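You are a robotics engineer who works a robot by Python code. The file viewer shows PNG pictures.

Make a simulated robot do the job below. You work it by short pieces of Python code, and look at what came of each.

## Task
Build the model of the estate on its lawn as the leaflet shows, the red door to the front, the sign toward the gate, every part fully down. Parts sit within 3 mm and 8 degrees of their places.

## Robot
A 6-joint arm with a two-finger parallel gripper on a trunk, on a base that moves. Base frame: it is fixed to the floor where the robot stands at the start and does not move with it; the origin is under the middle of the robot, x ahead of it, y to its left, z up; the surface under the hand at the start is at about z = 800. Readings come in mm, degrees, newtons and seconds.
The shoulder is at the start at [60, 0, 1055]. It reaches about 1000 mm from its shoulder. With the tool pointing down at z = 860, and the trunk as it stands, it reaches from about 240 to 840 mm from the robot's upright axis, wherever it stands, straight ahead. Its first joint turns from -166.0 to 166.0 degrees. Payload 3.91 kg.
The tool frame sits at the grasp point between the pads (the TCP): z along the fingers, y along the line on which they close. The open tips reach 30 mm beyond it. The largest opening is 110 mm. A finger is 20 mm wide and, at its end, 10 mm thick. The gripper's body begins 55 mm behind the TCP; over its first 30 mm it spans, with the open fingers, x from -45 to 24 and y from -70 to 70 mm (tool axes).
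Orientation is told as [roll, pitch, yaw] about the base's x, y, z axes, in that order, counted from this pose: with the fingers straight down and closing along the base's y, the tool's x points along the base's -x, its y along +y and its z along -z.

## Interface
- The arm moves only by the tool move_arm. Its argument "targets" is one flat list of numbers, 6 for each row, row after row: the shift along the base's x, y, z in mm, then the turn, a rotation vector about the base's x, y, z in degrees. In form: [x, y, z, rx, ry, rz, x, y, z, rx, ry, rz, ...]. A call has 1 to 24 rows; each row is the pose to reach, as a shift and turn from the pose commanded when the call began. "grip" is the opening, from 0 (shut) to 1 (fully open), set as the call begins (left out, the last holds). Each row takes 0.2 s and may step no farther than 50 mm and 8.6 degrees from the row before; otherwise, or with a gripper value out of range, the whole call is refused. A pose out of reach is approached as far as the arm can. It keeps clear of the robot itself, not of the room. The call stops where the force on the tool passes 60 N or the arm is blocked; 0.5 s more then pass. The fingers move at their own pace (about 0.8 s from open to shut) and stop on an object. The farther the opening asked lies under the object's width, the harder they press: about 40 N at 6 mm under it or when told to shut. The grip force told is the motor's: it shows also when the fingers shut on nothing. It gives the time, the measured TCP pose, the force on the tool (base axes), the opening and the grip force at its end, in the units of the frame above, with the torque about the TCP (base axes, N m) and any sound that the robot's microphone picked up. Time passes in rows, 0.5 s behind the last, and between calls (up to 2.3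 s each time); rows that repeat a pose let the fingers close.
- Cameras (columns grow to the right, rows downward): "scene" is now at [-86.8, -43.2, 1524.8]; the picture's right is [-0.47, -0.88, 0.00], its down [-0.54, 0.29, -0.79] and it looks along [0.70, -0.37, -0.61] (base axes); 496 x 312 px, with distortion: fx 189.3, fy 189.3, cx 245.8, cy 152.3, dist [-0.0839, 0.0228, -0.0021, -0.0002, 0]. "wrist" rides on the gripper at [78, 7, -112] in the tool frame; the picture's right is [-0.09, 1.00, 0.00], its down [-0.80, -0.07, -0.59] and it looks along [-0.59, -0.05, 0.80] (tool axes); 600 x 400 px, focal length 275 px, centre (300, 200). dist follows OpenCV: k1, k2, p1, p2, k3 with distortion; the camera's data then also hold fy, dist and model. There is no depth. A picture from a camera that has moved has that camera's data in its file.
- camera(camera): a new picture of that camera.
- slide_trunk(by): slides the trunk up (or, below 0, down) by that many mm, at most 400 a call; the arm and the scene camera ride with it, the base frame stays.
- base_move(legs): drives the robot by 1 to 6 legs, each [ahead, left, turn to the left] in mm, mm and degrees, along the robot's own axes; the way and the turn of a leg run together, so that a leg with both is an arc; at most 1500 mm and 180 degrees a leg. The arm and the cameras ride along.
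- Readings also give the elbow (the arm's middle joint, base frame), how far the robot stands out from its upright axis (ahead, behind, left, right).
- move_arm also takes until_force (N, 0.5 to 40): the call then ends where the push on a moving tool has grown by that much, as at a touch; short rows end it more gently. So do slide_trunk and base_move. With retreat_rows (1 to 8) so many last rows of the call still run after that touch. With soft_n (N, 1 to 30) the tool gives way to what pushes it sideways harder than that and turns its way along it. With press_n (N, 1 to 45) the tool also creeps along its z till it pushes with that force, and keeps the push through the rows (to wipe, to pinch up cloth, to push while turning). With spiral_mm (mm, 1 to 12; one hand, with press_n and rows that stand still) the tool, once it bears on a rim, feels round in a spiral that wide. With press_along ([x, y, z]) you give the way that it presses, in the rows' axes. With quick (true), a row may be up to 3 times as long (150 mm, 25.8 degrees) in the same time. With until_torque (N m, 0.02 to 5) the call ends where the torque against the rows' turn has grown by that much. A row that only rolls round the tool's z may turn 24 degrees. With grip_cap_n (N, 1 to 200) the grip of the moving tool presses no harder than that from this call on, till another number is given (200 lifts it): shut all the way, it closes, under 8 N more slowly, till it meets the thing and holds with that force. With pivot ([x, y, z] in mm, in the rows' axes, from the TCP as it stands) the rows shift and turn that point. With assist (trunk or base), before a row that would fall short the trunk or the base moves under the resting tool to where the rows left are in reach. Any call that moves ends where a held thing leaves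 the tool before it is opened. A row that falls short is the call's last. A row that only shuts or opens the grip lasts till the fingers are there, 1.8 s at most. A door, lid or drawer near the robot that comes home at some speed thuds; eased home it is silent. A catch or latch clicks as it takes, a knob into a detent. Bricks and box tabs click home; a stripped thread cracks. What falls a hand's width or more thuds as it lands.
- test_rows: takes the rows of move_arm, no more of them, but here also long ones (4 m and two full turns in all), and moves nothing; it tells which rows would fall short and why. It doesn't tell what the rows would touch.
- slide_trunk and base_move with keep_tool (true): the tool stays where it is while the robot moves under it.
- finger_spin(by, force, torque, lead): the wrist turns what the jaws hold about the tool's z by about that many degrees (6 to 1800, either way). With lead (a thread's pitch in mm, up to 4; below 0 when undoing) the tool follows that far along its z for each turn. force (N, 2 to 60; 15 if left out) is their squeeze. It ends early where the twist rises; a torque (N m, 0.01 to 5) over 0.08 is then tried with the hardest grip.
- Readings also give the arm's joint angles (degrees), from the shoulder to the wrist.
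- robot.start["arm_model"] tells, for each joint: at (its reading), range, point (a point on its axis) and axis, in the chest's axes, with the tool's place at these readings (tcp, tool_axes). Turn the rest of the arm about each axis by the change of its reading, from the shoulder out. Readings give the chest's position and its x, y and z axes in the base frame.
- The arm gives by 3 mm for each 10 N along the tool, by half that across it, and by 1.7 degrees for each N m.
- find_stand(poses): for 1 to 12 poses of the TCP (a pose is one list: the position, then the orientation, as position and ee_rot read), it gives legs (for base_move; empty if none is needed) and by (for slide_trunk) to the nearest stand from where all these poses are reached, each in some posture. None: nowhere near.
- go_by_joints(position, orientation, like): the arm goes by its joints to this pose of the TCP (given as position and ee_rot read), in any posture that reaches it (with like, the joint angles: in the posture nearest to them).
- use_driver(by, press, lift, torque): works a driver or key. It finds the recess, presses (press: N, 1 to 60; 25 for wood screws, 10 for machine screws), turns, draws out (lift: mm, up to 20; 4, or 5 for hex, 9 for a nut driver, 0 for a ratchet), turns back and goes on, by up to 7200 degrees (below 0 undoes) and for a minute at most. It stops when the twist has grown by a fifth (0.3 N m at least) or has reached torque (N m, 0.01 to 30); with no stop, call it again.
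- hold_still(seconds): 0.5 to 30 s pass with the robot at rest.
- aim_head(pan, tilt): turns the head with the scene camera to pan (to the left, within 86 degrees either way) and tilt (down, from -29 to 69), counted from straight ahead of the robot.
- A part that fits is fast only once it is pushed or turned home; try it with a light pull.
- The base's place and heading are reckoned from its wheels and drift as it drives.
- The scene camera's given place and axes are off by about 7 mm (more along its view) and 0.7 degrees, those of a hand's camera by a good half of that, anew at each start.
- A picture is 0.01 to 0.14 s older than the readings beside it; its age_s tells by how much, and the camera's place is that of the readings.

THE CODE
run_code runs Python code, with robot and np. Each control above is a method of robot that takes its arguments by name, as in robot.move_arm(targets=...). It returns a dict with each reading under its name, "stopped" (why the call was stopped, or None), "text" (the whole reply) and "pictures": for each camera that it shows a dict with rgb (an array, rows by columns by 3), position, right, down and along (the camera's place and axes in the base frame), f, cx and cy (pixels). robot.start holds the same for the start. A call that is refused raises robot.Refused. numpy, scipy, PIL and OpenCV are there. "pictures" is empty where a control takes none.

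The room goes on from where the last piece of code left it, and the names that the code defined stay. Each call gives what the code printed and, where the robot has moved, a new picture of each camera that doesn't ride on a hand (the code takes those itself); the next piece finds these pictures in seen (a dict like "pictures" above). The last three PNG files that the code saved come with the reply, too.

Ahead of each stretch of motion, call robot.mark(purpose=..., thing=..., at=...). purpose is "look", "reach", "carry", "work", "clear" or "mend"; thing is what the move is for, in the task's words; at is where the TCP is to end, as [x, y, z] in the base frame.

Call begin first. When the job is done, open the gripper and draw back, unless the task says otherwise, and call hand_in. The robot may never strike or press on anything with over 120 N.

Request:
begin()

```text
The code runs in /workdir/runs/start0.
clock: 0.0
position: [505.3, 67.0, 1111.9]
ee_rot: [0.0, 0.0, 0.0]
ft_force: [0.1, -0.4, 1.0]
torque: [0.0, 0.0, 0.0]
finger_gap: 110.2
gripper_force: 0.0
joint angles: [-17.0, 22.0, 0.0, 85.4, 0.0, 72.7, 17.0]
elbow: [170.7, 32.0, 1474.9]
trunk travel left (down, up): [-470.0, 70.0]
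robot x, y, heading: [2.9, -1.7, -0.0]
stands out: [549.0, 280.0, 280.0, 280.0]
chest position: [-0.6, 0.7, 1054.6]
chest axes: [[1.0, 0.0, -0.0008], [0.0, 1.0, -0.0003], [0.0008, 0.0003, 1.0]]
head pan, tilt: [-28.0, 37.8]
at 0 s; pictures: scene
```

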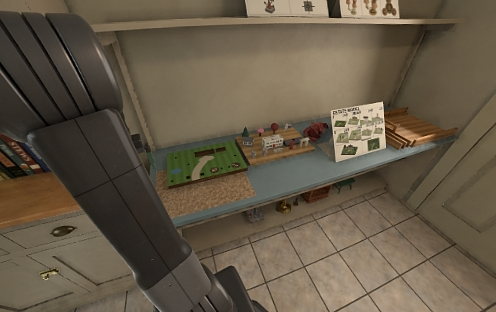

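```python
from PIL import Image
import cv2
print({k:(v if k not in('pictures','text') else None) for k,v in robot.start.items()})
def save(p,name,scale=2,crop=None):
    im=Image.fromarray(p['rgb'])
    if crop: im=im.crop(crop)
    im=im.resize((int(im.width*scale),int(im.height*scale)),Image.BICUBIC); im.save(name)
s=robot.camera(camera='scene'); w=robot.camera(camera='wrist')
print(s['text']); print(w['text'])
S0=s['pictures']['scene']; W0=w['pictures']['wrist']
print({k:v for k,v in S0.items() if k!='rgb'});print({k:v for k,v in W0.items() if k!='rgb'})
save(S0,'s.png',5,(140,90,420,230)); save(W0,'w.png',2)
```

```text
{'stopped': None, 'text': None, 'clock': 0.0, 'position': [505.3, 67.0, 1111.9], 'ee_rot': [0.0, 0.0, 0.0], 'ft_force': [0.1, -0.4, 1.0], 'torque': [0.0, 0.0, 0.0], 'finger_gap': 110.2, 'gripper_force': 0.0, 'joint angles': [-17.0, 22.0, 0.0, 85.4, 0.0, 72.7, 17.0], 'elbow': [170.7, 32.0, 1474.9], 'trunk travel left (down, up)': [-470.0, 70.0], 'robot x, y, heading': [2.9, -1.7, -0.0], 'stands out': [549.0, 280.0, 280.0, 280.0], 'chest position': [-0.6, 0.7, 1054.6], 'chest axes': [[1.0, 0.0, -0.0008], [0.0, 1.0, -0.0003], [0.0008, 0.0003, 1.0]], 'head pan, tilt': [-28.0, 37.8], 'pictures': None, 'arm_model': {'at': [-16.98, 21.96, 0.0, 85.35, 0.0, 72.69, 16.98], 'range': [[-164.0, 164.0], [-84.0, 118.0], [0.0, 0.0], [2.0, 152.0], [-164.0, 164.0], [-115.0, 115.0], [-172.0, 172.0]], 'point': [[59.3, -0.3, -179.8], [59.2, -0.3, 0.2], [105.2, 13.7, 119.8], [168.3, 33.0, 417.8], [259.3, 60.8, 335.8], [501.9, 66.8, 263.2], [501.9, 66.8, 193.2]], 'axis': [[0.0008, 0.0003, -1.0], [-0.2921, 0.9564, 0.0], [0.0, 0.0, 0.0], [-0.2921, 0.9564, 0.0], [0.9133, 0.2789, -0.2967], [-0.2921, 0.9564, 0.0], [0.0008, 0.0002, -1.0]], 'slides': [False, False, False, False,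 False, False, False], 'tcp': [502.0, 66.9, 58.2], 'tool_axes': [[-1.0, 0.0, -0.0008], [0.0, 1.0, 0.0002], [0.0008, 0.0002, -1.0]]}}
taken
taken
{'position': array([ -86.8,  -43.2, 1524.8]), 'right': array([-4.702e-01, -8.826e-01,  6.000e-04]), 'down': array([-0.5415,  0.2879, -0.7899]), 'along': array([ 0.697 , -0.3717, -0.6133]), 'f': 189.3, 'cx': 245.8, 'cy': 152.3, 'fy': 189.3, 'dist': array([-0.0839,  0.0228, -0.0021, -0.0002,  0.    ]), 'model': 'radial', 'age_s': 0.075}
{'position': array([ 426.7,   73.9, 1222.4]), 'right': array([ 0.0877,  0.9961, -0.0015]), 'down': array([ 0.8015, -0.0697,  0.594 ]), 'along': array([ 0.5915, -0.0533, -0.8045]), 'f': 275.1, 'cx': 300.0, 'cy': 200.0, 'age_s': 0.083}
at 0 s; pictures: s.png, w.png
```

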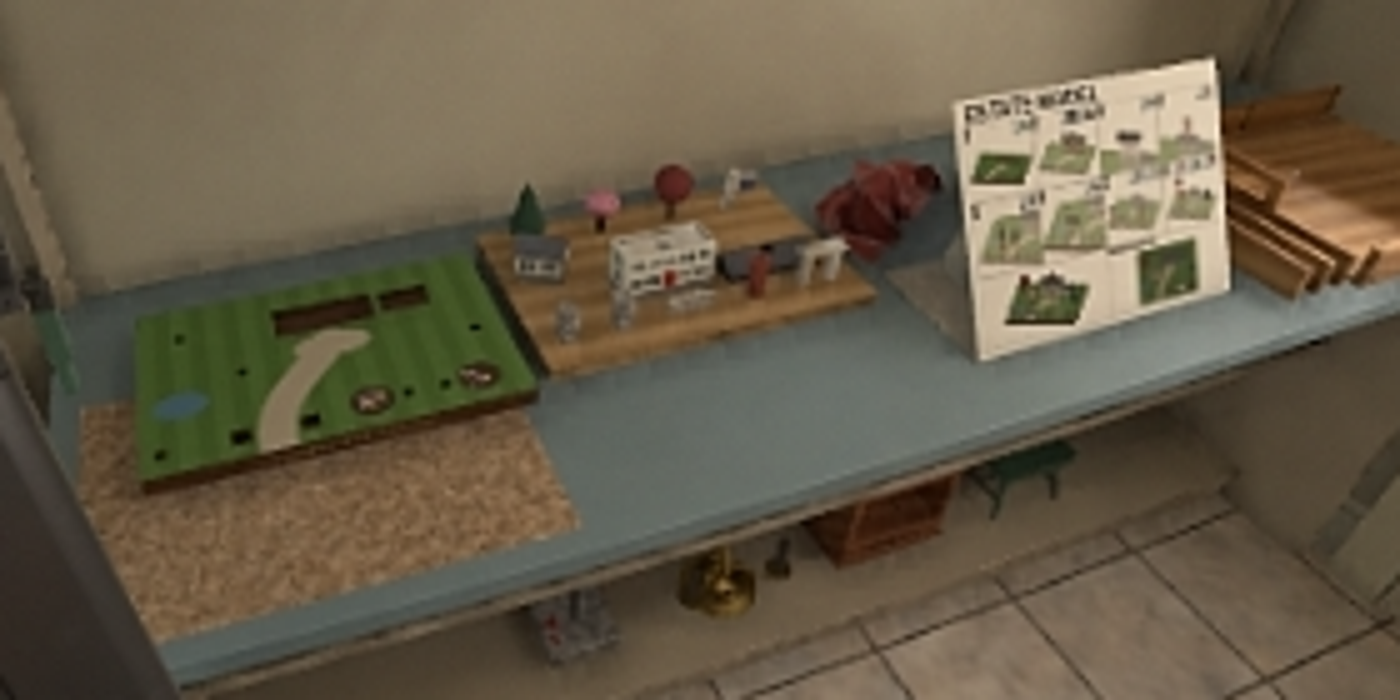

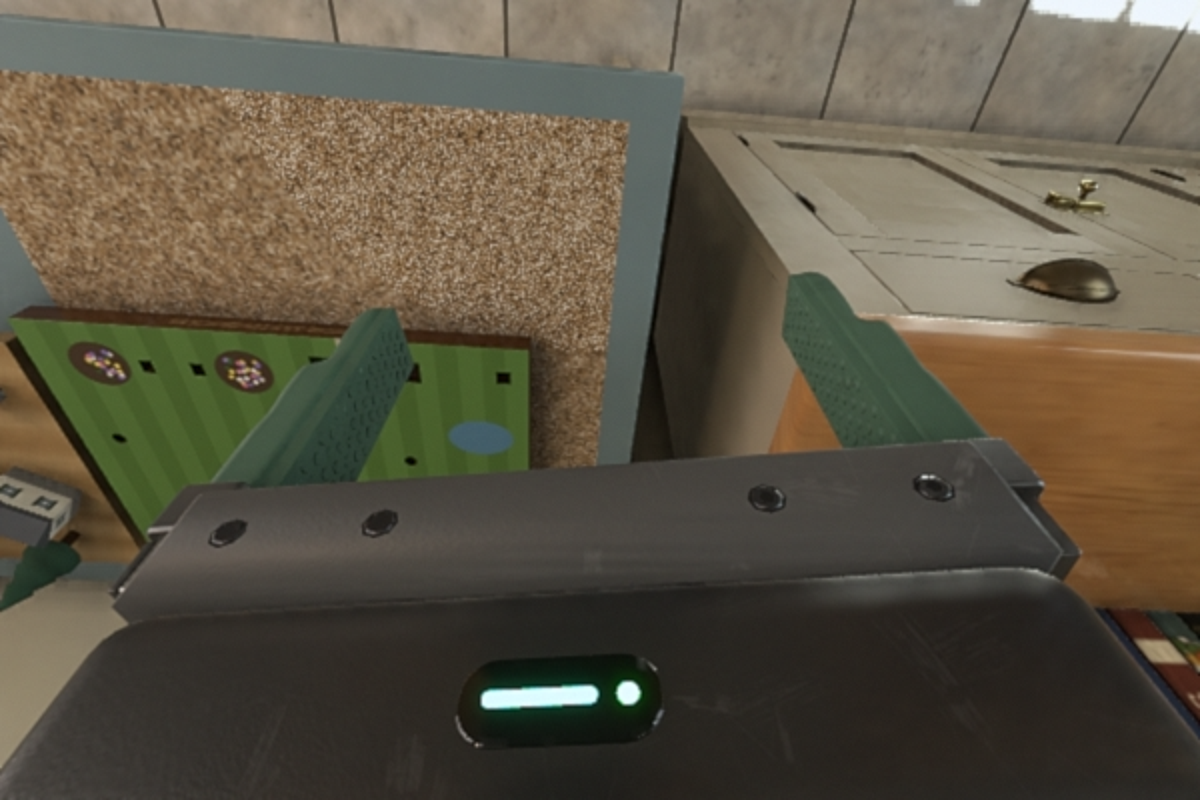

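```python
from scipy.spatial.transform import Rotation as Rot
np.set_printoptions(precision=1,suppress=True,linewidth=150)
def ray(p,u,v):
    if 'dist' in p:
        K=np.array([[p['f'],0,p['cx']],[0,p.get('fy',p['f']),p['cy']],[0,0,1]])
        x,y=cv2.undistortPointsIter(np.array([[[u,v]]],float),K,np.array(p['dist']),None,None,(3,100,1e-9))[0,0]
    else: x=(u-p['cx'])/p['f']; y=(v-p['cy'])/p['f']
    d=np.array(p['along'])+x*np.array(p['right'])+y*np.array(p['down'])
    return np.array(p['position'],float),d/np.linalg.norm(d)
def onz(p,u,v,z):
    o,d=ray(p,u,v); return o+d*(z-o[2])/d[2]
def proj(p,P):
    P=np.atleast_2d(np.array(P,float))-p['position']
    x=P@p['right']/(P@p['along']); y=P@p['down']/(P@p['along'])
    if 'dist' in p:
        k1,k2,p1,p2,k3=p['dist']; r2=x*x+y*y; g=1+k1*r2+k2*r2*r2+k3*r2**3
        x,y=x*g+2*p1*x*y+p2*(r2+2*x*x), y*g+p1*(r2+2*y*y)+2*p2*x*y
    return np.c_[p['cx']+p['f']*x,p['cy']+p.get('fy',p['f'])*y]
def tri(*obs):
    A=np.zeros((3,3));b=np.zeros(3);R=[]
    for p,u,v in obs:
        o,d=ray(p,u,v);M=np.eye(3)-np.outer(d,d);A+=M;b+=M@o;R.append((o,M))
    X=np.linalg.solve(A,b);return X,np.array([np.linalg.norm(M@(X-o)) for o,M in R])
def sc(u,v): return (140+(u+.5)/5-.5,90+(v+.5)/5-.5)
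print('lawn FL',tri((S0,*sc(141,482)),(W0,529/2,349/2)))
print('lawn FR',tri((S0,*sc(538,390)),(W0,10/2,318/2)))
print('hole FL',tri((S0,*sc(160,455)),(W0,503/2,378/2)))
print('hole R',tri((S0,*sc(475,327)),(W0,119/2,438/2)))
for n,uv,z in [('lawnFL',(141,482),818),('lawnFR',(538,390),818),('lawnBL',(137,318),818),('lawnBR',(470,254),818),('trayFL',(553,370),810),('trayFR',(876,293),810),('trayBL',(478,236),810),('trayBR',(765,184),810),('leafL',(980,360),800),('leafR',(1231,289),800),('shelf front',(170,665),800),('shelf front',(1390,298),800),('shelfback',(100,295),800),('shelfback',(930,135),800)]:
    print(n,onz(S0,*sc(*uv),z))
save(S0,'s.png',3)
save(S0,'l.png',12,(325,95,395,170))
```

```text
lawn FL (array([656.6,  -1.5, 823.5]), array([6.9, 6.9]))
lawn FR (array([ 590.5, -413.8,  825.6]), array([5.2, 5.2]))
hole FL (array([676.3, -26.2, 833.4]), array([7.2, 7.2]))
hole R (array([ 713.2, -395.3,  833.2]), array([4.1, 4.1]))
lawnFL [656.2   4.  818. ]
lawnFR [ 591.3 -413.7  818. ]
lawnBL [934.7 -40.4 818. ]
lawnBR [ 867.9 -460.6  818. ]
trayFL [ 620.7 -449.1  810. ]
trayFR [ 555.3 -886.6  810. ]
trayBL [ 913.4 -493.8  810. ]
trayBR [ 840.4 -936.9  810. ]
leafL [ 404.1 -913.4  800. ]
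leafR [  338.7 -1340.7   800. ]
shelf front [447.5  22.6 800. ]
shelf front [  217.2 -1524.1   800. ]
shelfback [1034.2   -5.2  800. ]
shelfback [  853.1 -1306.7   800. ]
at 0 s; pictures: s.png, l.png
```

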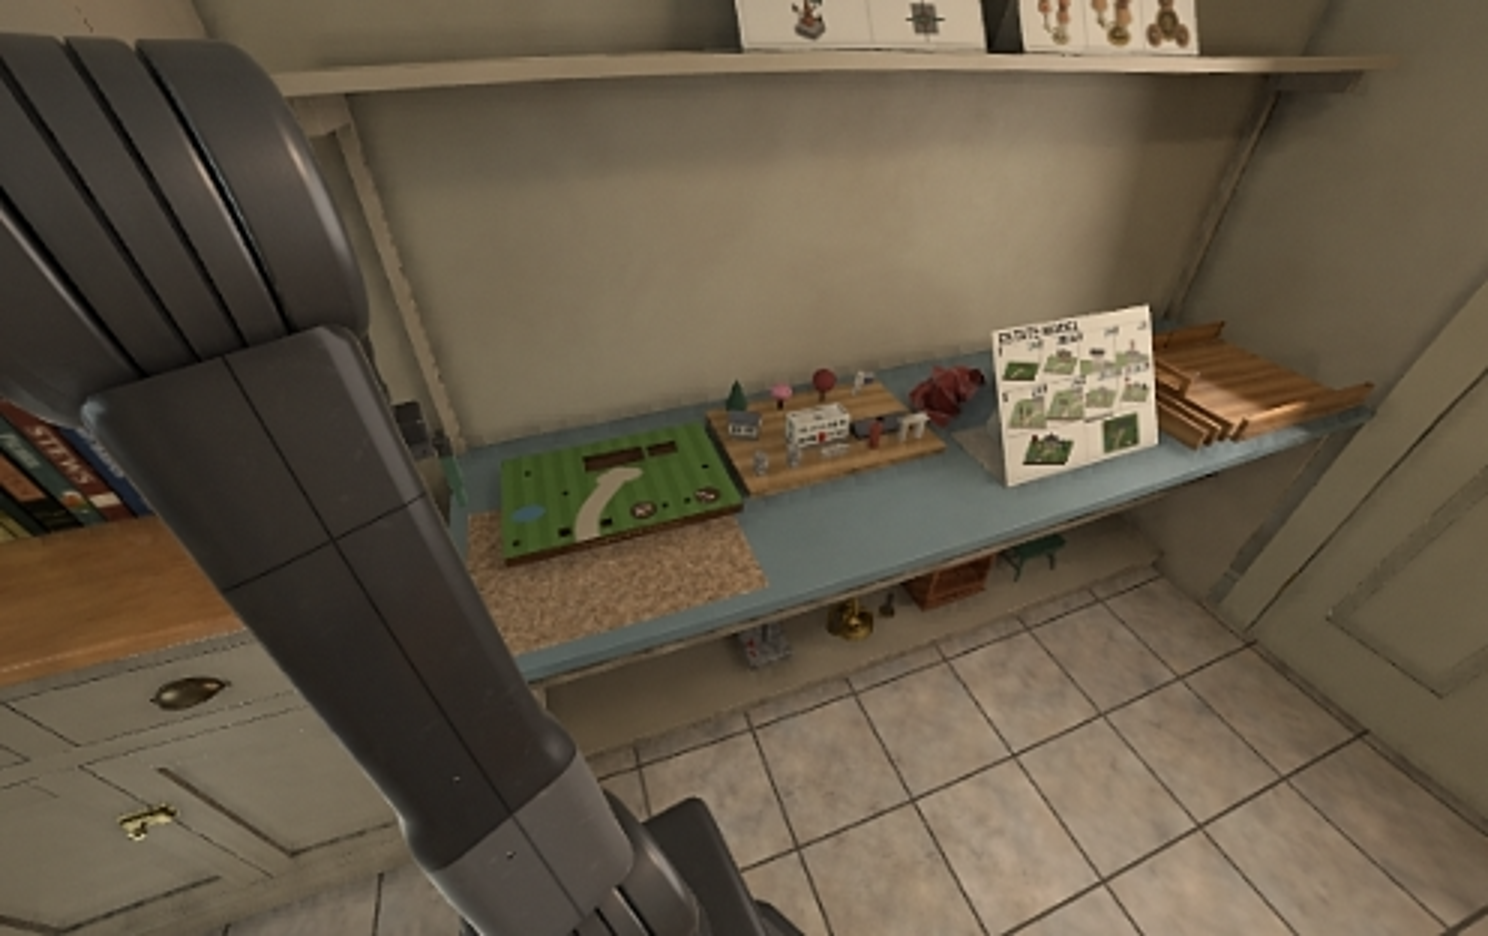

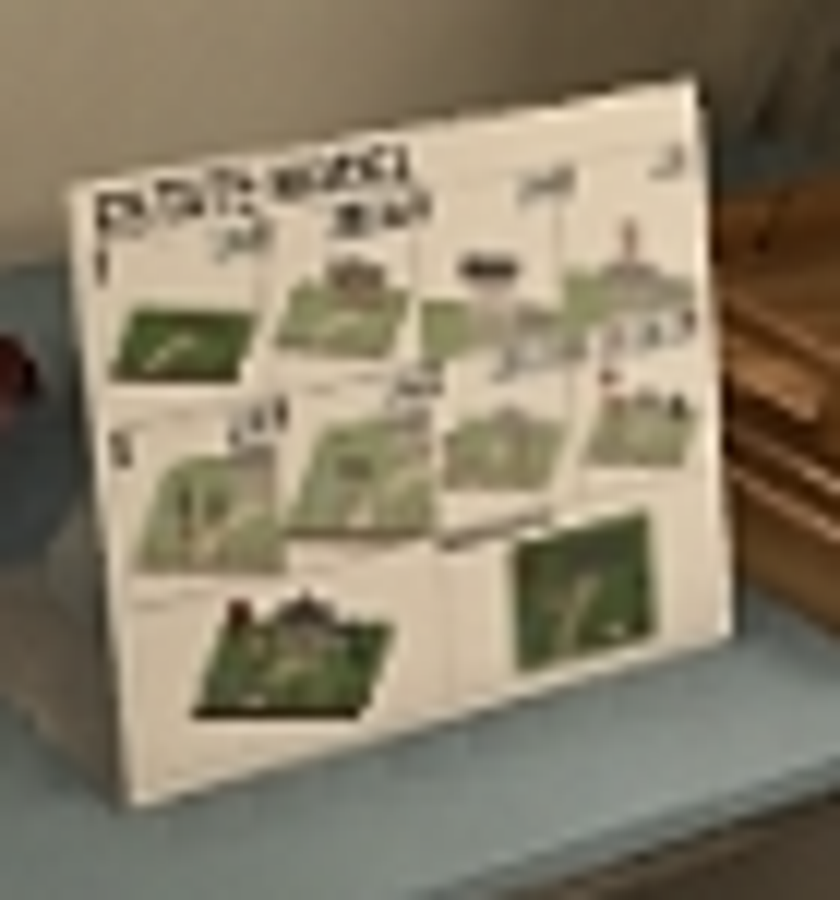

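```python
TH=-8.9
Rs=Rot.from_euler('z',TH,degrees=True).as_matrix()
toS=lambda P: np.array(P,float)@Rs
toB=lambda P: np.array(P,float)@Rs.T
for uv in [(683,74),(2,15),(340,45)]: print('front edge',toS(onz(W0,uv[0]/2,uv[1]/2,800)))
for uv in [(690,116),(1190,140)]: print('cab floor',toS(onz(W0,uv[0]/2,uv[1]/2,0)))
for uv in [(865,315),(1195,333)]: print('cab top',toS(onz(W0,uv[0]/2,uv[1]/2,900)))
def onX(p,u,v,X):
    o,d=ray(p,u,v);o=toS(o);d=toS(d);return o+d*(X-o[0])/d[0]
def onY(p,u,v,X):
    o,d=ray(p,u,v);o=toS(o);d=toS(d);return o+d*(X-o[1])/d[1]
print('rail top L',onX(S0,345/3,98/3,1015),'rail top R',onX(S0,1280/3,75/3,1015))
for X in (700,750,800,850): print(X,onX(S0,1395/3,62/3,X),onX(S0,700/3,66/3,X),onX(S0,290/3,88/3,X))
for X in (430,500,600,700): print('lower',X,onX(S0,1160/3,560/3,X),onX(S0,850/3,672/3,X),onX(S0,600/3,755/3,X))
print(toS(onz(S0,850/3,680/3,0)),toS(onz(S0,1160/3,570/3,0)),toS(onz(S0,1250/3,640/3,0)),toS(onz(S0,1480/3,830/3,0)))
print('leaf top',onY(S0,*sc(953,102),-839),onY(S0,*sc(1214,57),-1271))
```

```text
front edge [449.2 196.2 800. ]
front edge [ 446.3 -236.8  800. ]
front edge [448.1 -27.6 800. ]
cab floor [594.1 330.    0. ]
cab floor [ 568.7 1356.7    0. ]
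cab top [566.9 322.6 900. ]
cab top [565.  546.8 900. ]
rail top L [1015.   181.9 1456.4] rail top R [ 1015.  -1881.2  1468.6]
700 [  700.  -1667.8  1500.5] [ 700.  -279.  1490.9] [ 700.   161.2 1487.8]
750 [  750.  -1771.3  1499. ] [ 750.  -293.3 1488.7] [ 750.   175.2 1485.4]
800 [  800.  -1874.7  1497.4] [ 800.  -307.6 1486.5] [ 800.   189.1 1483. ]
850 [  850.  -1978.1  1495.9] [ 850.  -321.9 1484.3] [ 850.   203.1 1480.7]
lower 430 [  430.  -1341.8   498.9] [ 430.  -471.6  501.3] [430.   27.7 493.8]
lower 500 [  500.  -1518.6   357.8] [ 500.  -528.7  360.5] [500.   39.2 352. ]
lower 600 [  600.  -1771.2   156.3] [ 600.  -610.3  159.5] [600.   55.6 149.5]
lower 700 [  700.  -2023.8   -45.3] [ 700.  -692.   -41.6] [700.   72.1 -53. ]
[ 655.7 -662.8    0. ] [  641.9 -1924.5     0. ] [  313.3 -1950.4     0. ] [ -246.3 -1932.6     0. ]
leaf top [ 697.6 -839.  1062.8] [  702.3 -1271.   1064.4]
at 0 s; pictures: none, as the robot has not moved
```

```python
robot.mark(purpose='reach',thing='parts of the estate model on the tray',at=list(toB([652,-333,1112])))
r=robot.base_move(legs=[[115,-409,-8.9]])
print(r['text'])
PICS={}
def shot(name,cam='wrist'):
    q=robot.camera(camera=cam); p=q['pictures'][cam]; PICS[name]=p; return p
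W1=shot('w1'); S1=shot('s1','scene')
save(W1,'w.png',2); save(S1,'s.png',3)
print(robot.camera(camera='wrist').keys())
```

```text
clock: 2.5
position: [594.6, -436.1, 1112.8]
ee_rot: [0.1, 0.1, -9.4]
ft_force: [-0.3, -0.4, 0.4]
torque: [0.09, 0.04, 0.01]
finger_gap: 110.2
gripper_force: 0.1
joint angles: [-16.9, 22.0, 0.0, 85.3, 0.1, 72.8, 16.9]
elbow: [259.5, -412.6, 1474.4]
trunk travel left (down, up): [-470.0, 70.0]
robot x, y, heading: [83.2, -420.1, -9.2]
stands out: [551.0, 280.0, 280.0, 280.0]
chest position: [86.6, -420.2, 1054.9]
chest axes: [[0.9869, -0.1612, -0.0015], [0.1612, 0.9869, 0.0017], [0.0012, -0.002, 1.0]]
head pan, tilt: [-28.1, 37.8]
dict_keys(['stopped', 'text', 'taken', 'pictures'])
at 2 s; pictures: scene, w.png, s.png
```

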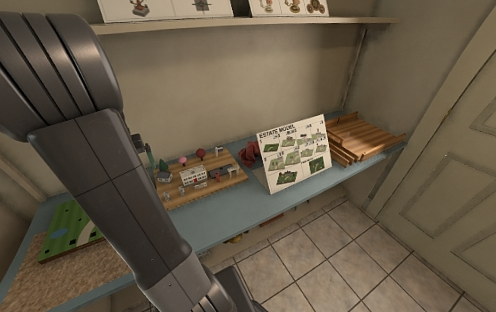

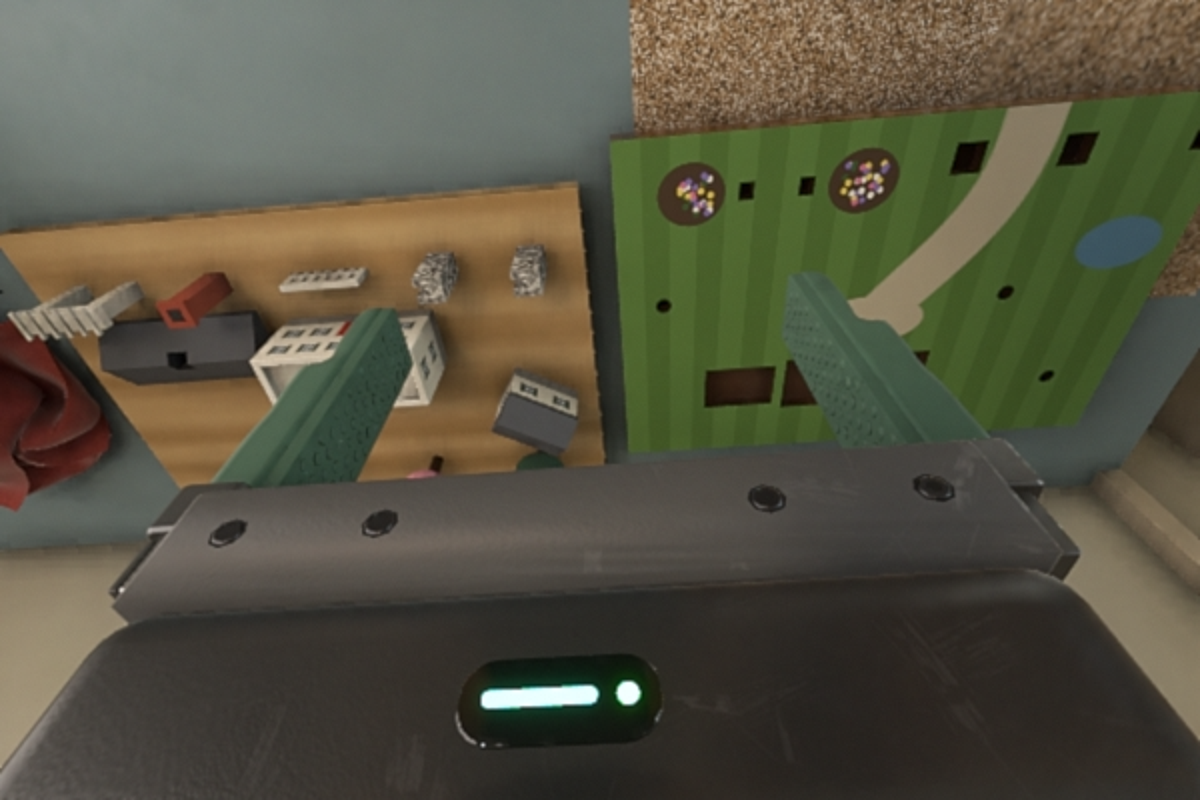

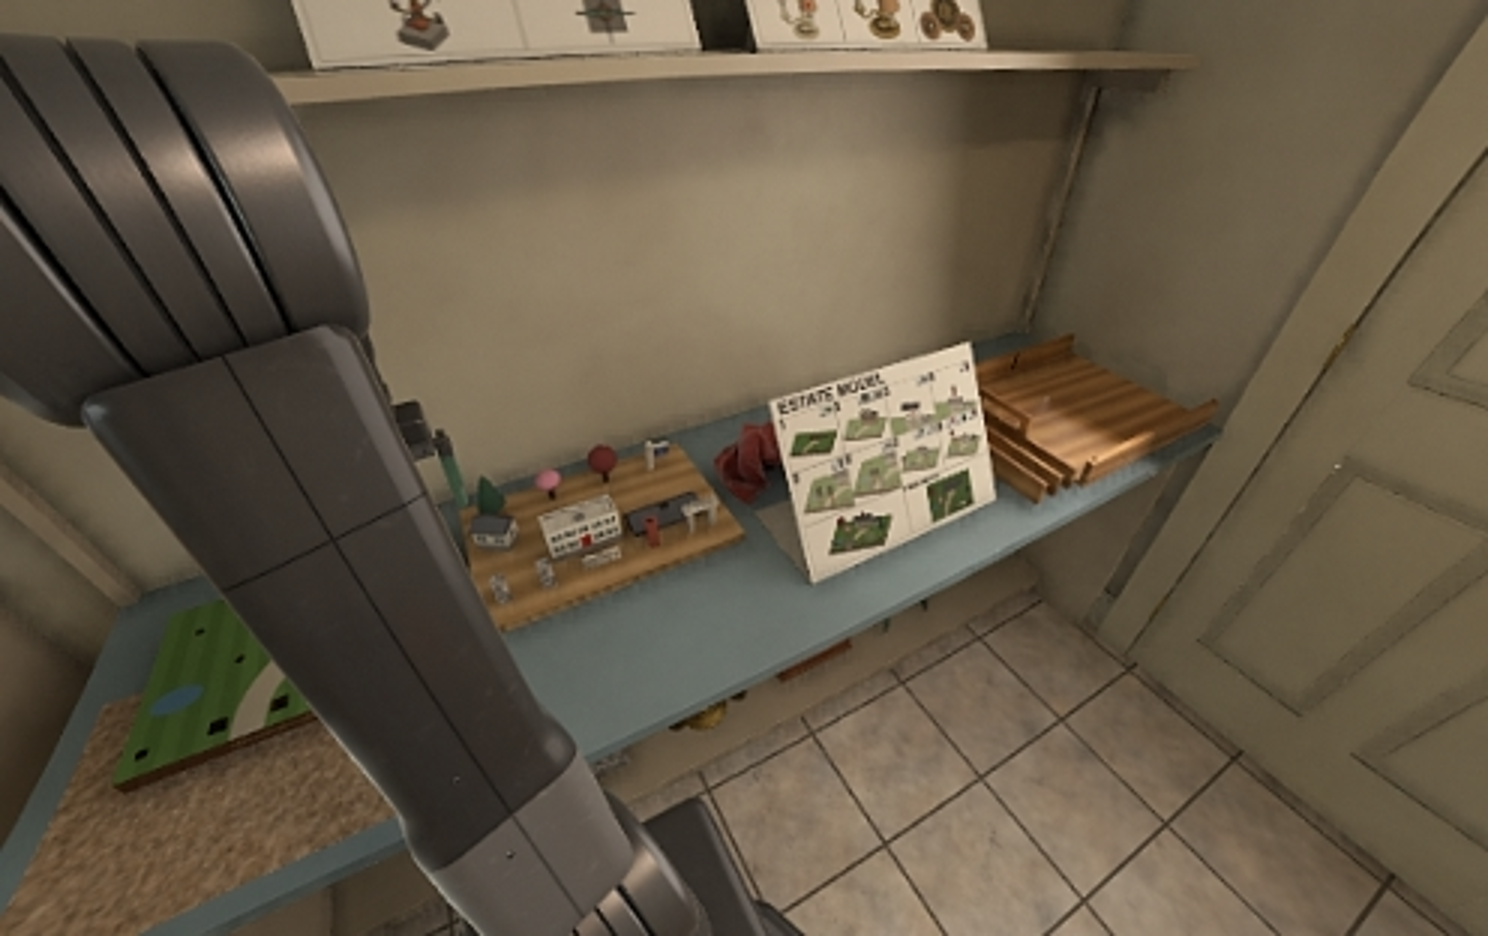

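```python
from scipy.spatial.transform import Slerp
from PIL import ImageDraw
R0=np.diag([-1.,1,-1]); RS=Rot.from_matrix(Rs)
LAST=r
def cur():
    return toS(LAST['position']), RS.inv()*Rot.from_euler('xyz',LAST['ee_rot'],degrees=True)
def ori(yaw=0,tilt=0,roll=0):   # shelf frame; tilt>0: fingers lean away from the camera side
    return Rot.from_euler('z',yaw,degrees=True)*Rot.from_euler('y',-tilt,degrees=True)*Rot.from_euler('x',roll,degrees=True)
def Spic(p):
    q=dict(p)
    for k in ('position','right','down','along'): q[k]=toS(p[k])
    return q
def camtool(p,P,O):
    T=O.as_matrix()@R0
    return T.T@(p['position']-P), T.T@np.c_[p['right'],p['down'],p['along']]
P,O=cur()
with np.printoptions(precision=4):
    print(camtool(Spic(W1),P,O)); print(camtool(W0,np.array(robot.start['position']),Rot.identity()))
CT,CR=camtool(W0,np.array(robot.start['position']),Rot.identity())
def vcam(P,O):
    T=O.as_matrix()@R0; M=T@CR
    return dict(position=np.array(P)+T@CT,right=M[:,0],down=M[:,1],along=M[:,2],f=275.1,cx=300.,cy=200.)
def rows_for(wps,v=42,w=7.5,start=None,ease=True,blend=25):
    P0,O0=start or cur()
    Ps=[P0]+[np.array(p,float) for p,o in wps]; Os=[O0]
    for p,o in wps: Os.append(o if o is not None else Os[-1])
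    seg=[max(np.linalg.norm(Ps[i+1]-Ps[i])/v,np.degrees((Os[i+1]*Os[i].inv()).magnitude())/w,1e-4) for i in range(len(wps))]
    s=np.r_[0,np.cumsum(seg)]; L=s[-1]
    n=int(np.ceil(L+(0.9 if ease and L>0.5 else 0)))
    wt=np.ones(n)
    if ease and n>2: wt[0]=.6; wt[-1]=.5
    t=np.minimum(np.cumsum(wt)/wt.sum()*L,L)
    sl=Slerp(s,Rot.concatenate(Os)); Ps=np.array(Ps); out=[]
    for x in t:
        p=np.array([np.interp(x,s,Ps[:,k]) for k in range(3)])
        out.append(np.r_[toB(p-P0),toB((sl(x)*O0.inv()).as_rotvec(degrees=True))])
    return np.array(out)
def state():
    P,O=cur(); print('P',P,'rpy',O.as_euler('xyz',degrees=True),'F',toS(LAST['ft_force']),'T',LAST['torque'],'gap',LAST['finger_gap'],'gf',LAST['gripper_force'],'stop',LAST['stopped'],'t',LAST['clock'])
    std=('clock','position','ee_rot','ft_force','torque','finger_gap','gripper_force','joint angles','elbow','trunk travel','robot x','stands out','chest','head pan')
    for l in LAST['text'].split('\n'):
        if not l.startswith(std): print('   >',l)
def go(wps,v=42,w=7.5,hold=0,start=None,**kw):
    global LAST
    R=rows_for(wps,v,w,start)
    if hold: R=np.vstack([R]+[R[-1]]*hold)
    assert len(R)<=24,len(R)
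    LAST=robot.move_arm(targets=[float(x) for x in R.ravel()],**kw); state(); return LAST
def test(wps,start=None):
    R=rows_for(wps,start=start); print(len(R),robot.test_rows(targets=[float(x) for x in R.ravel()])['text'])
def mark(p,t,at): robot.mark(purpose=p,thing=t,at=[float(x) for x in toB(at)])
def shot(name,cam='wrist'):
    p=Spic(robot.camera(camera=cam)['pictures'][cam]); p['tcp']=cur(); p['gap']=LAST['finger_gap']; PICS[name]=p; return p
PICS['w1']=Spic(W1);PICS['w1']['tcp']=cur();PICS['s1']=Spic(S1);PICS['w0']=Spic(W0);PICS['s0']=Spic(S0)
s0,s1,w1=PICS['s0'],PICS['s1'],PICS['w1']
LF=[tri((s0,*sc(*a)),(s1,b[0]/3-.33,b[1]/3-.33))[0] for a,b in [((980,360),(813,582)),((1231,289),(997,500)),((1214,57),(970,342)),((953,102),(768,398))]]
print(np.array(LF))
for P,O in [((430,-1060,1085),ori(0,40)),((440,-1040,1075),ori(-4,38)),((450,-1040,1075),ori(0,35))]:
    print(proj(vcam(P,O),LF).ravel()); test([(P,O)])
```

```text
(array([  77.7474,    7.0159, -109.5524]), array([[-0.0852, -0.8005, -0.5933],
       [ 0.9964, -0.0683, -0.0511],
       [ 0.0004, -0.5955,  0.8034]]))
(array([  78.6,    6.9, -110.5]), array([[-0.0877, -0.8015, -0.5915],
       [ 0.9961, -0.0697, -0.0533],
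       [ 0.0015, -0.594 ,  0.8045]]))
[[  535.1  -836.8   802.6]
 [  520.6 -1241.3   818.5]
 [  694.1 -1267.9  1063.2]
 [  698.3  -840.8  1061.2]]
[501.3 -51.3 124.5 -10.8 171.9 235.4 466.1 215.3]
19 every row is in reach
[499.5 -56.6 119.2  11.3 172.  248.9 476.5 226. ]
19 every row is in reach
[483.7 -32.4 106.4   5.7 149.2 257.3 463.  237.2]
19 every row is in reach
at 2 s; pictures: scene
```

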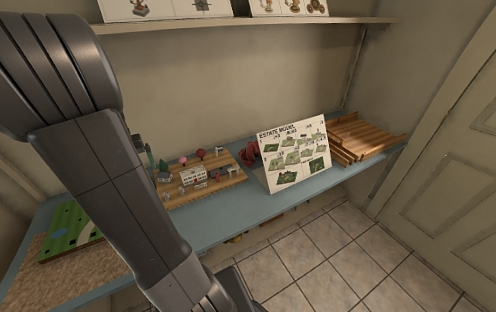

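```python
mark('look','the leaflet',(445,-1050,1065))
go([((445,-1050,1065),ori(3,34))],v=46)
p=shot('leaf1')
def up(p,name,scale=2,crop=None):
    im=Image.fromarray(p['rgb'])
    if crop: im=im.crop(crop)
    im.rotate(180).resize((int(im.width*scale),int(im.height*scale)),Image.LANCZOS).save(name)
up(p,'w.png',4,(90,0,510,260))
```

```text
P [  443.  -1048.5  1066.9] rpy [ -0.2 -34.1   3. ] F [ 0.1  0.2 -0.1] T [-0.01, 0.01, -0.03] gap 110.2 gf 0.0 stop None t 6.5
   > joints allow a turn about the tool's z of: [250.0, -90.0]
at 6 s; pictures: scene, w.png
```

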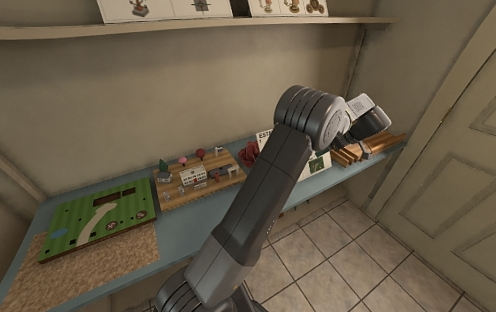

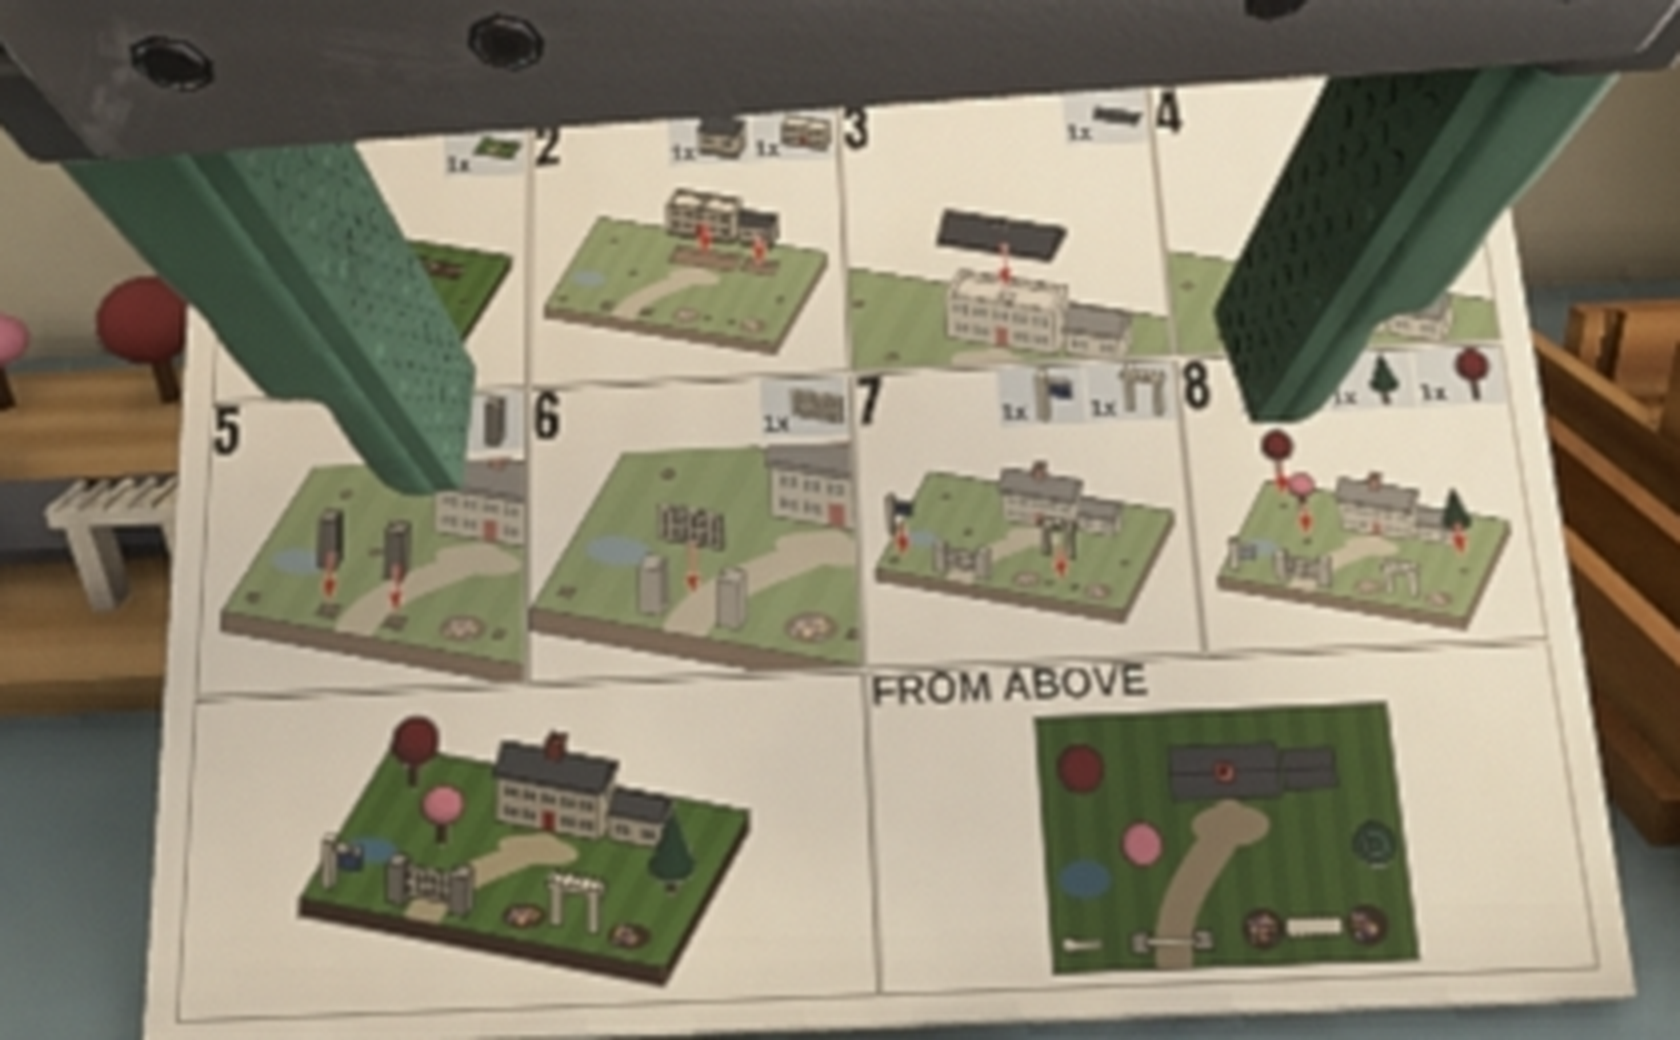

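```python
def upc(p,name,scale,box):  # box in the 4x rotated leaflet picture
    x0,y0,x1,y1=box; up(p,name,scale,(510-x1//4,260-y1//4,510-x0//4,260-y0//4))
acc=np.mean([robot.camera(camera='wrist')['pictures']['wrist']['rgb'].astype(float) for i in range(4)],0)
q=dict(p);q['rgb']=acc.round().astype(np.uint8)
upc(q,'a.png',9,(200,370,880,700)); upc(q,'b.png',12,(280,700,780,1000)); upc(q,'c.png',13,(1010,680,1440,990))
s2=shot('s2','scene')
```

```text
at 6 s; pictures: a.png, b.png, c.png
```

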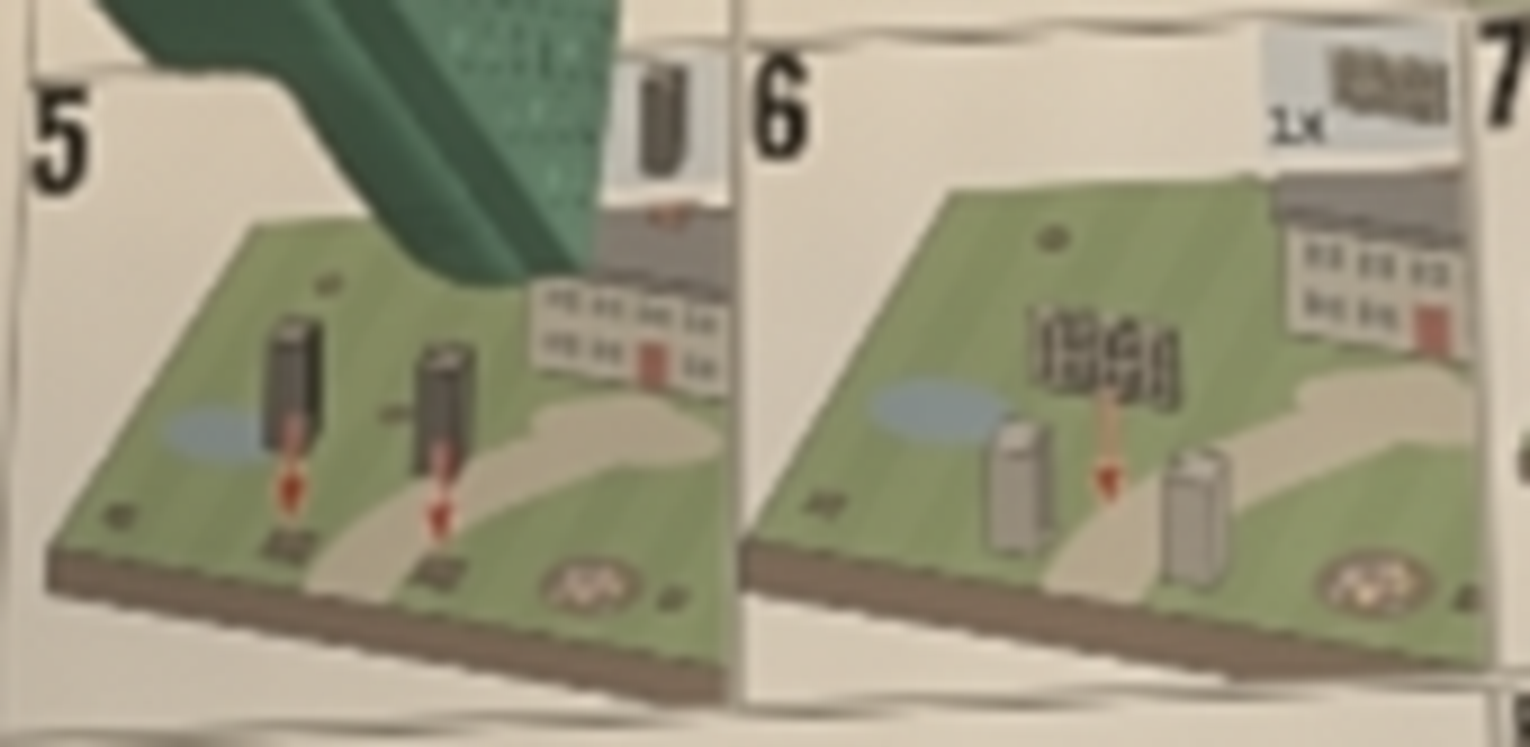

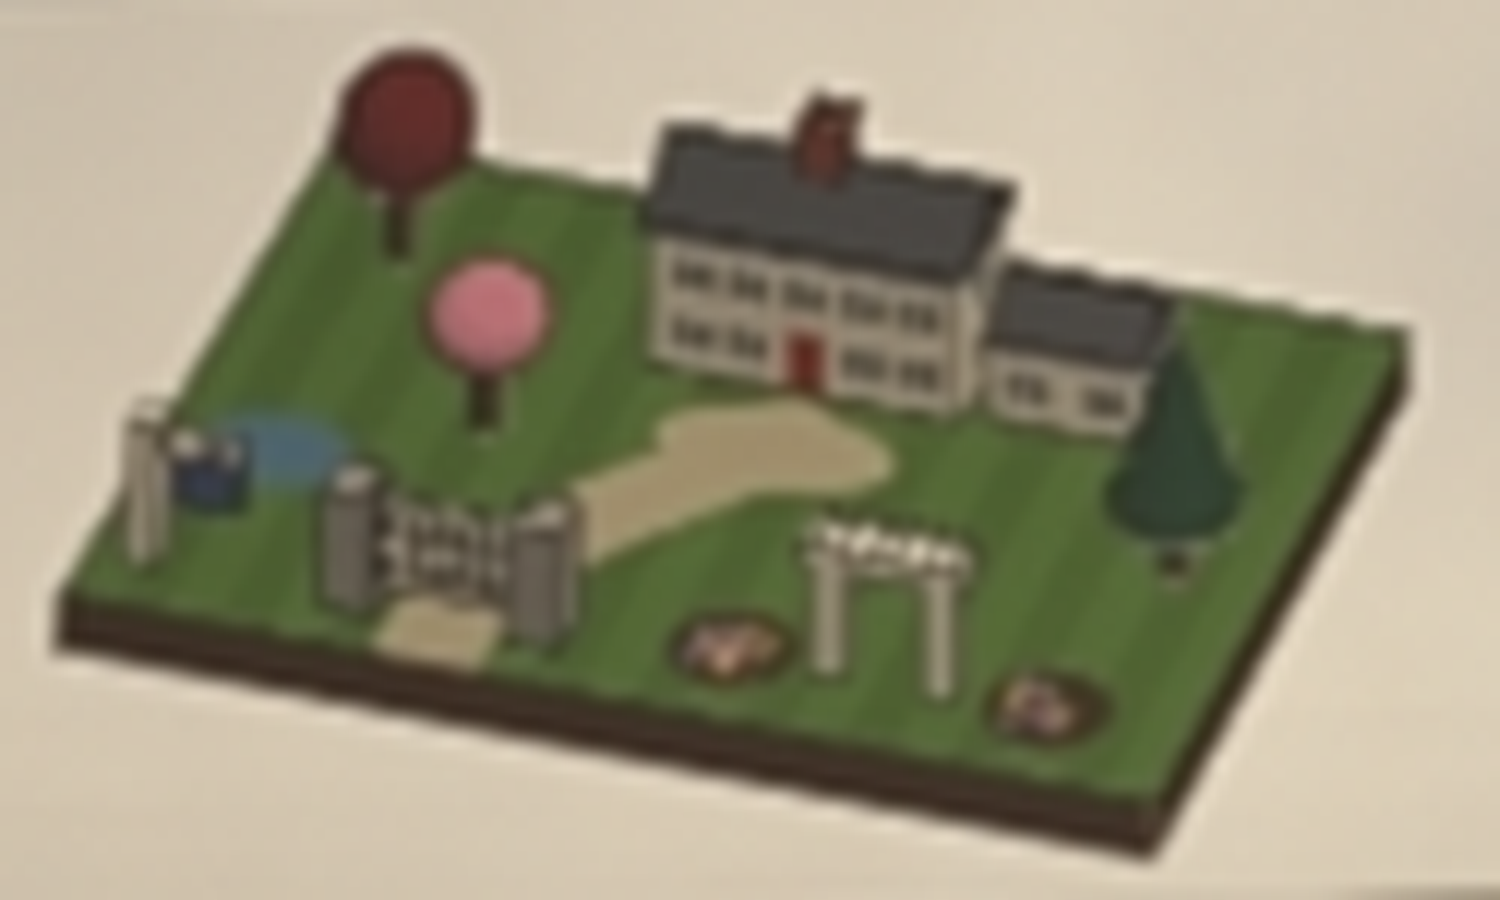

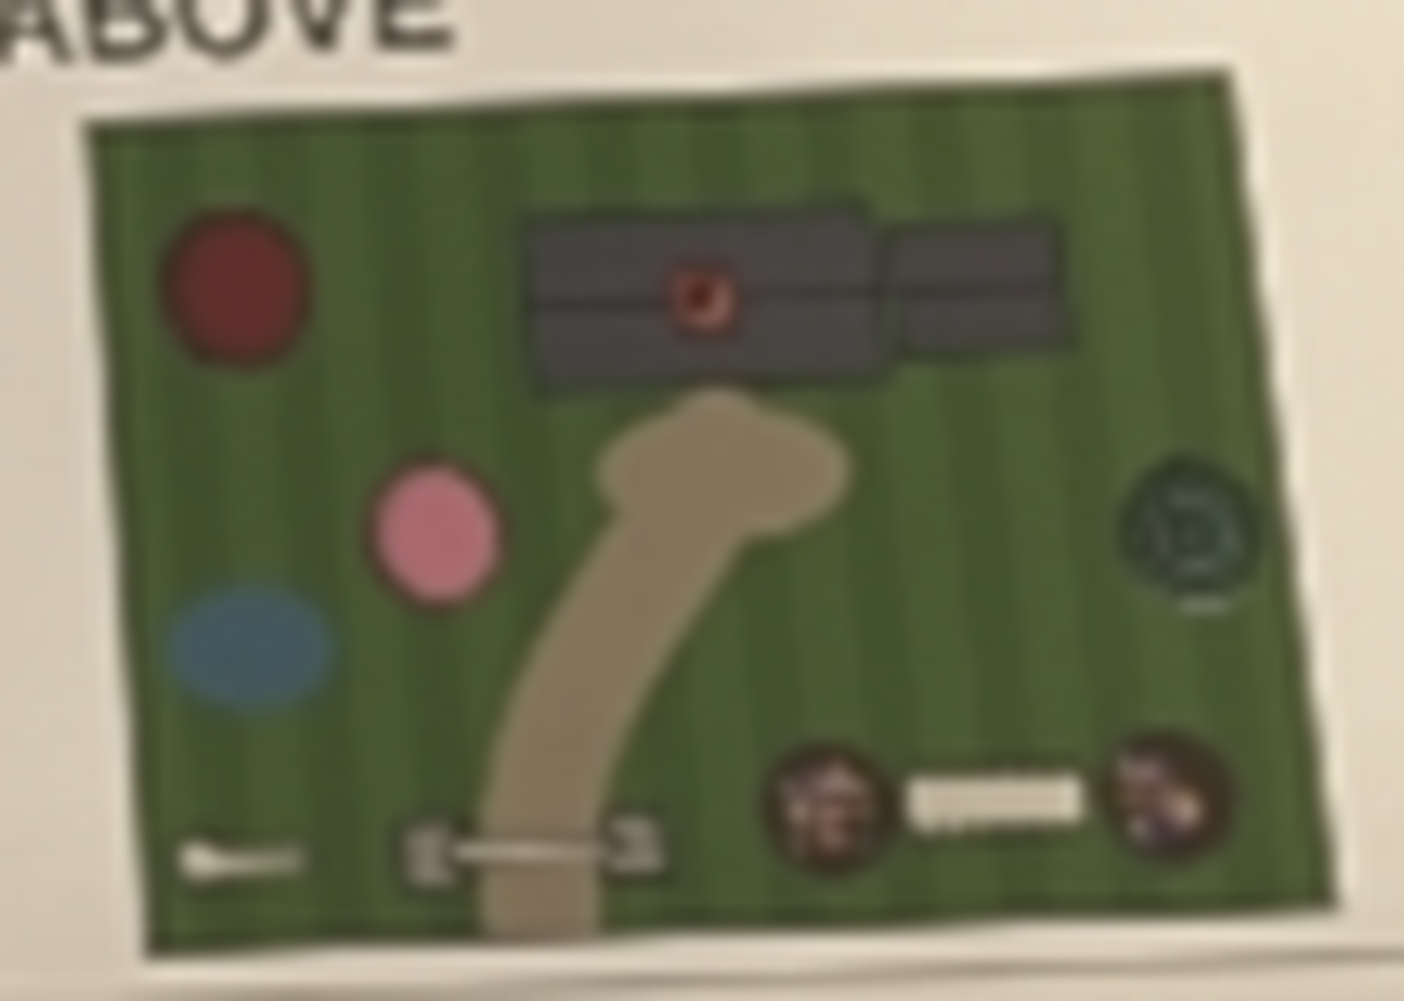

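```python
save(s2,'s.png',6,(30,135,260,270))
up(w1,'a.png',5,(0,80,310,250)); up(w1,'b.png',5,(300,35,600,235))
for n,uv,z in [('post1',(530,253),812),('post2',(440,260),812),('houseFL',(432,312),812),('roofhole',(178,360),845),('wingFL',(575,395),812),('wingFR',(520,370),812),('wing rec',(740,387),825),('fir hole',(663,305),825),('pink hole',(1006,292),825),('red hole',(1046,376),825),('posthole',(969,157),825),('posthole',(1078,148),825),('perg',(746,191),825),('perg',(806,186),825)]:
    print(n,onz(w1,uv[0]/2,uv[1]/2,z))
for n,uv in [('sign',(651,468)),('red',(605,480)),('pink',(552,498)),('fir',(495,518)),('perg',(690,530)),('perg',(712,521))]:
    print(n,onz(s1,uv[0]/3-.33,uv[1]/3-.33,815))
```

```text
post1 [ 733.1 -400.   812. ]
post2 [ 732.1 -470.9  812. ]
houseFL [ 775.7 -489.5  812. ]
roofhole [ 782.6 -693.   845. ]
wingFL [ 871.3 -381.7  812. ]
wingFR [ 839.3 -427.2  812. ]
wing rec [ 867.1 -234.1  825. ]
fir hole [ 780.7 -299.7  825. ]
pink hole [794.9 -31.2 825. ]
red hole [880.6  30.7 825. ]
posthole [689.5 -90.3 825. ]
posthole [690.6 -19.  825. ]
perg [ 697.9 -239.4  825. ]
perg [ 698.4 -197.9  825. ]
sign [ 918.8 -710.7  815. ]
red [ 926.7 -617.8  815. ]
pink [ 923.5 -512.5  815. ]
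fir [ 918.6 -405.9  815. ]
perg [ 724.1 -706.9  815. ]
perg [ 726.  -750.8  815. ]
at 6 s; pictures: s.png, a.png, b.png
```

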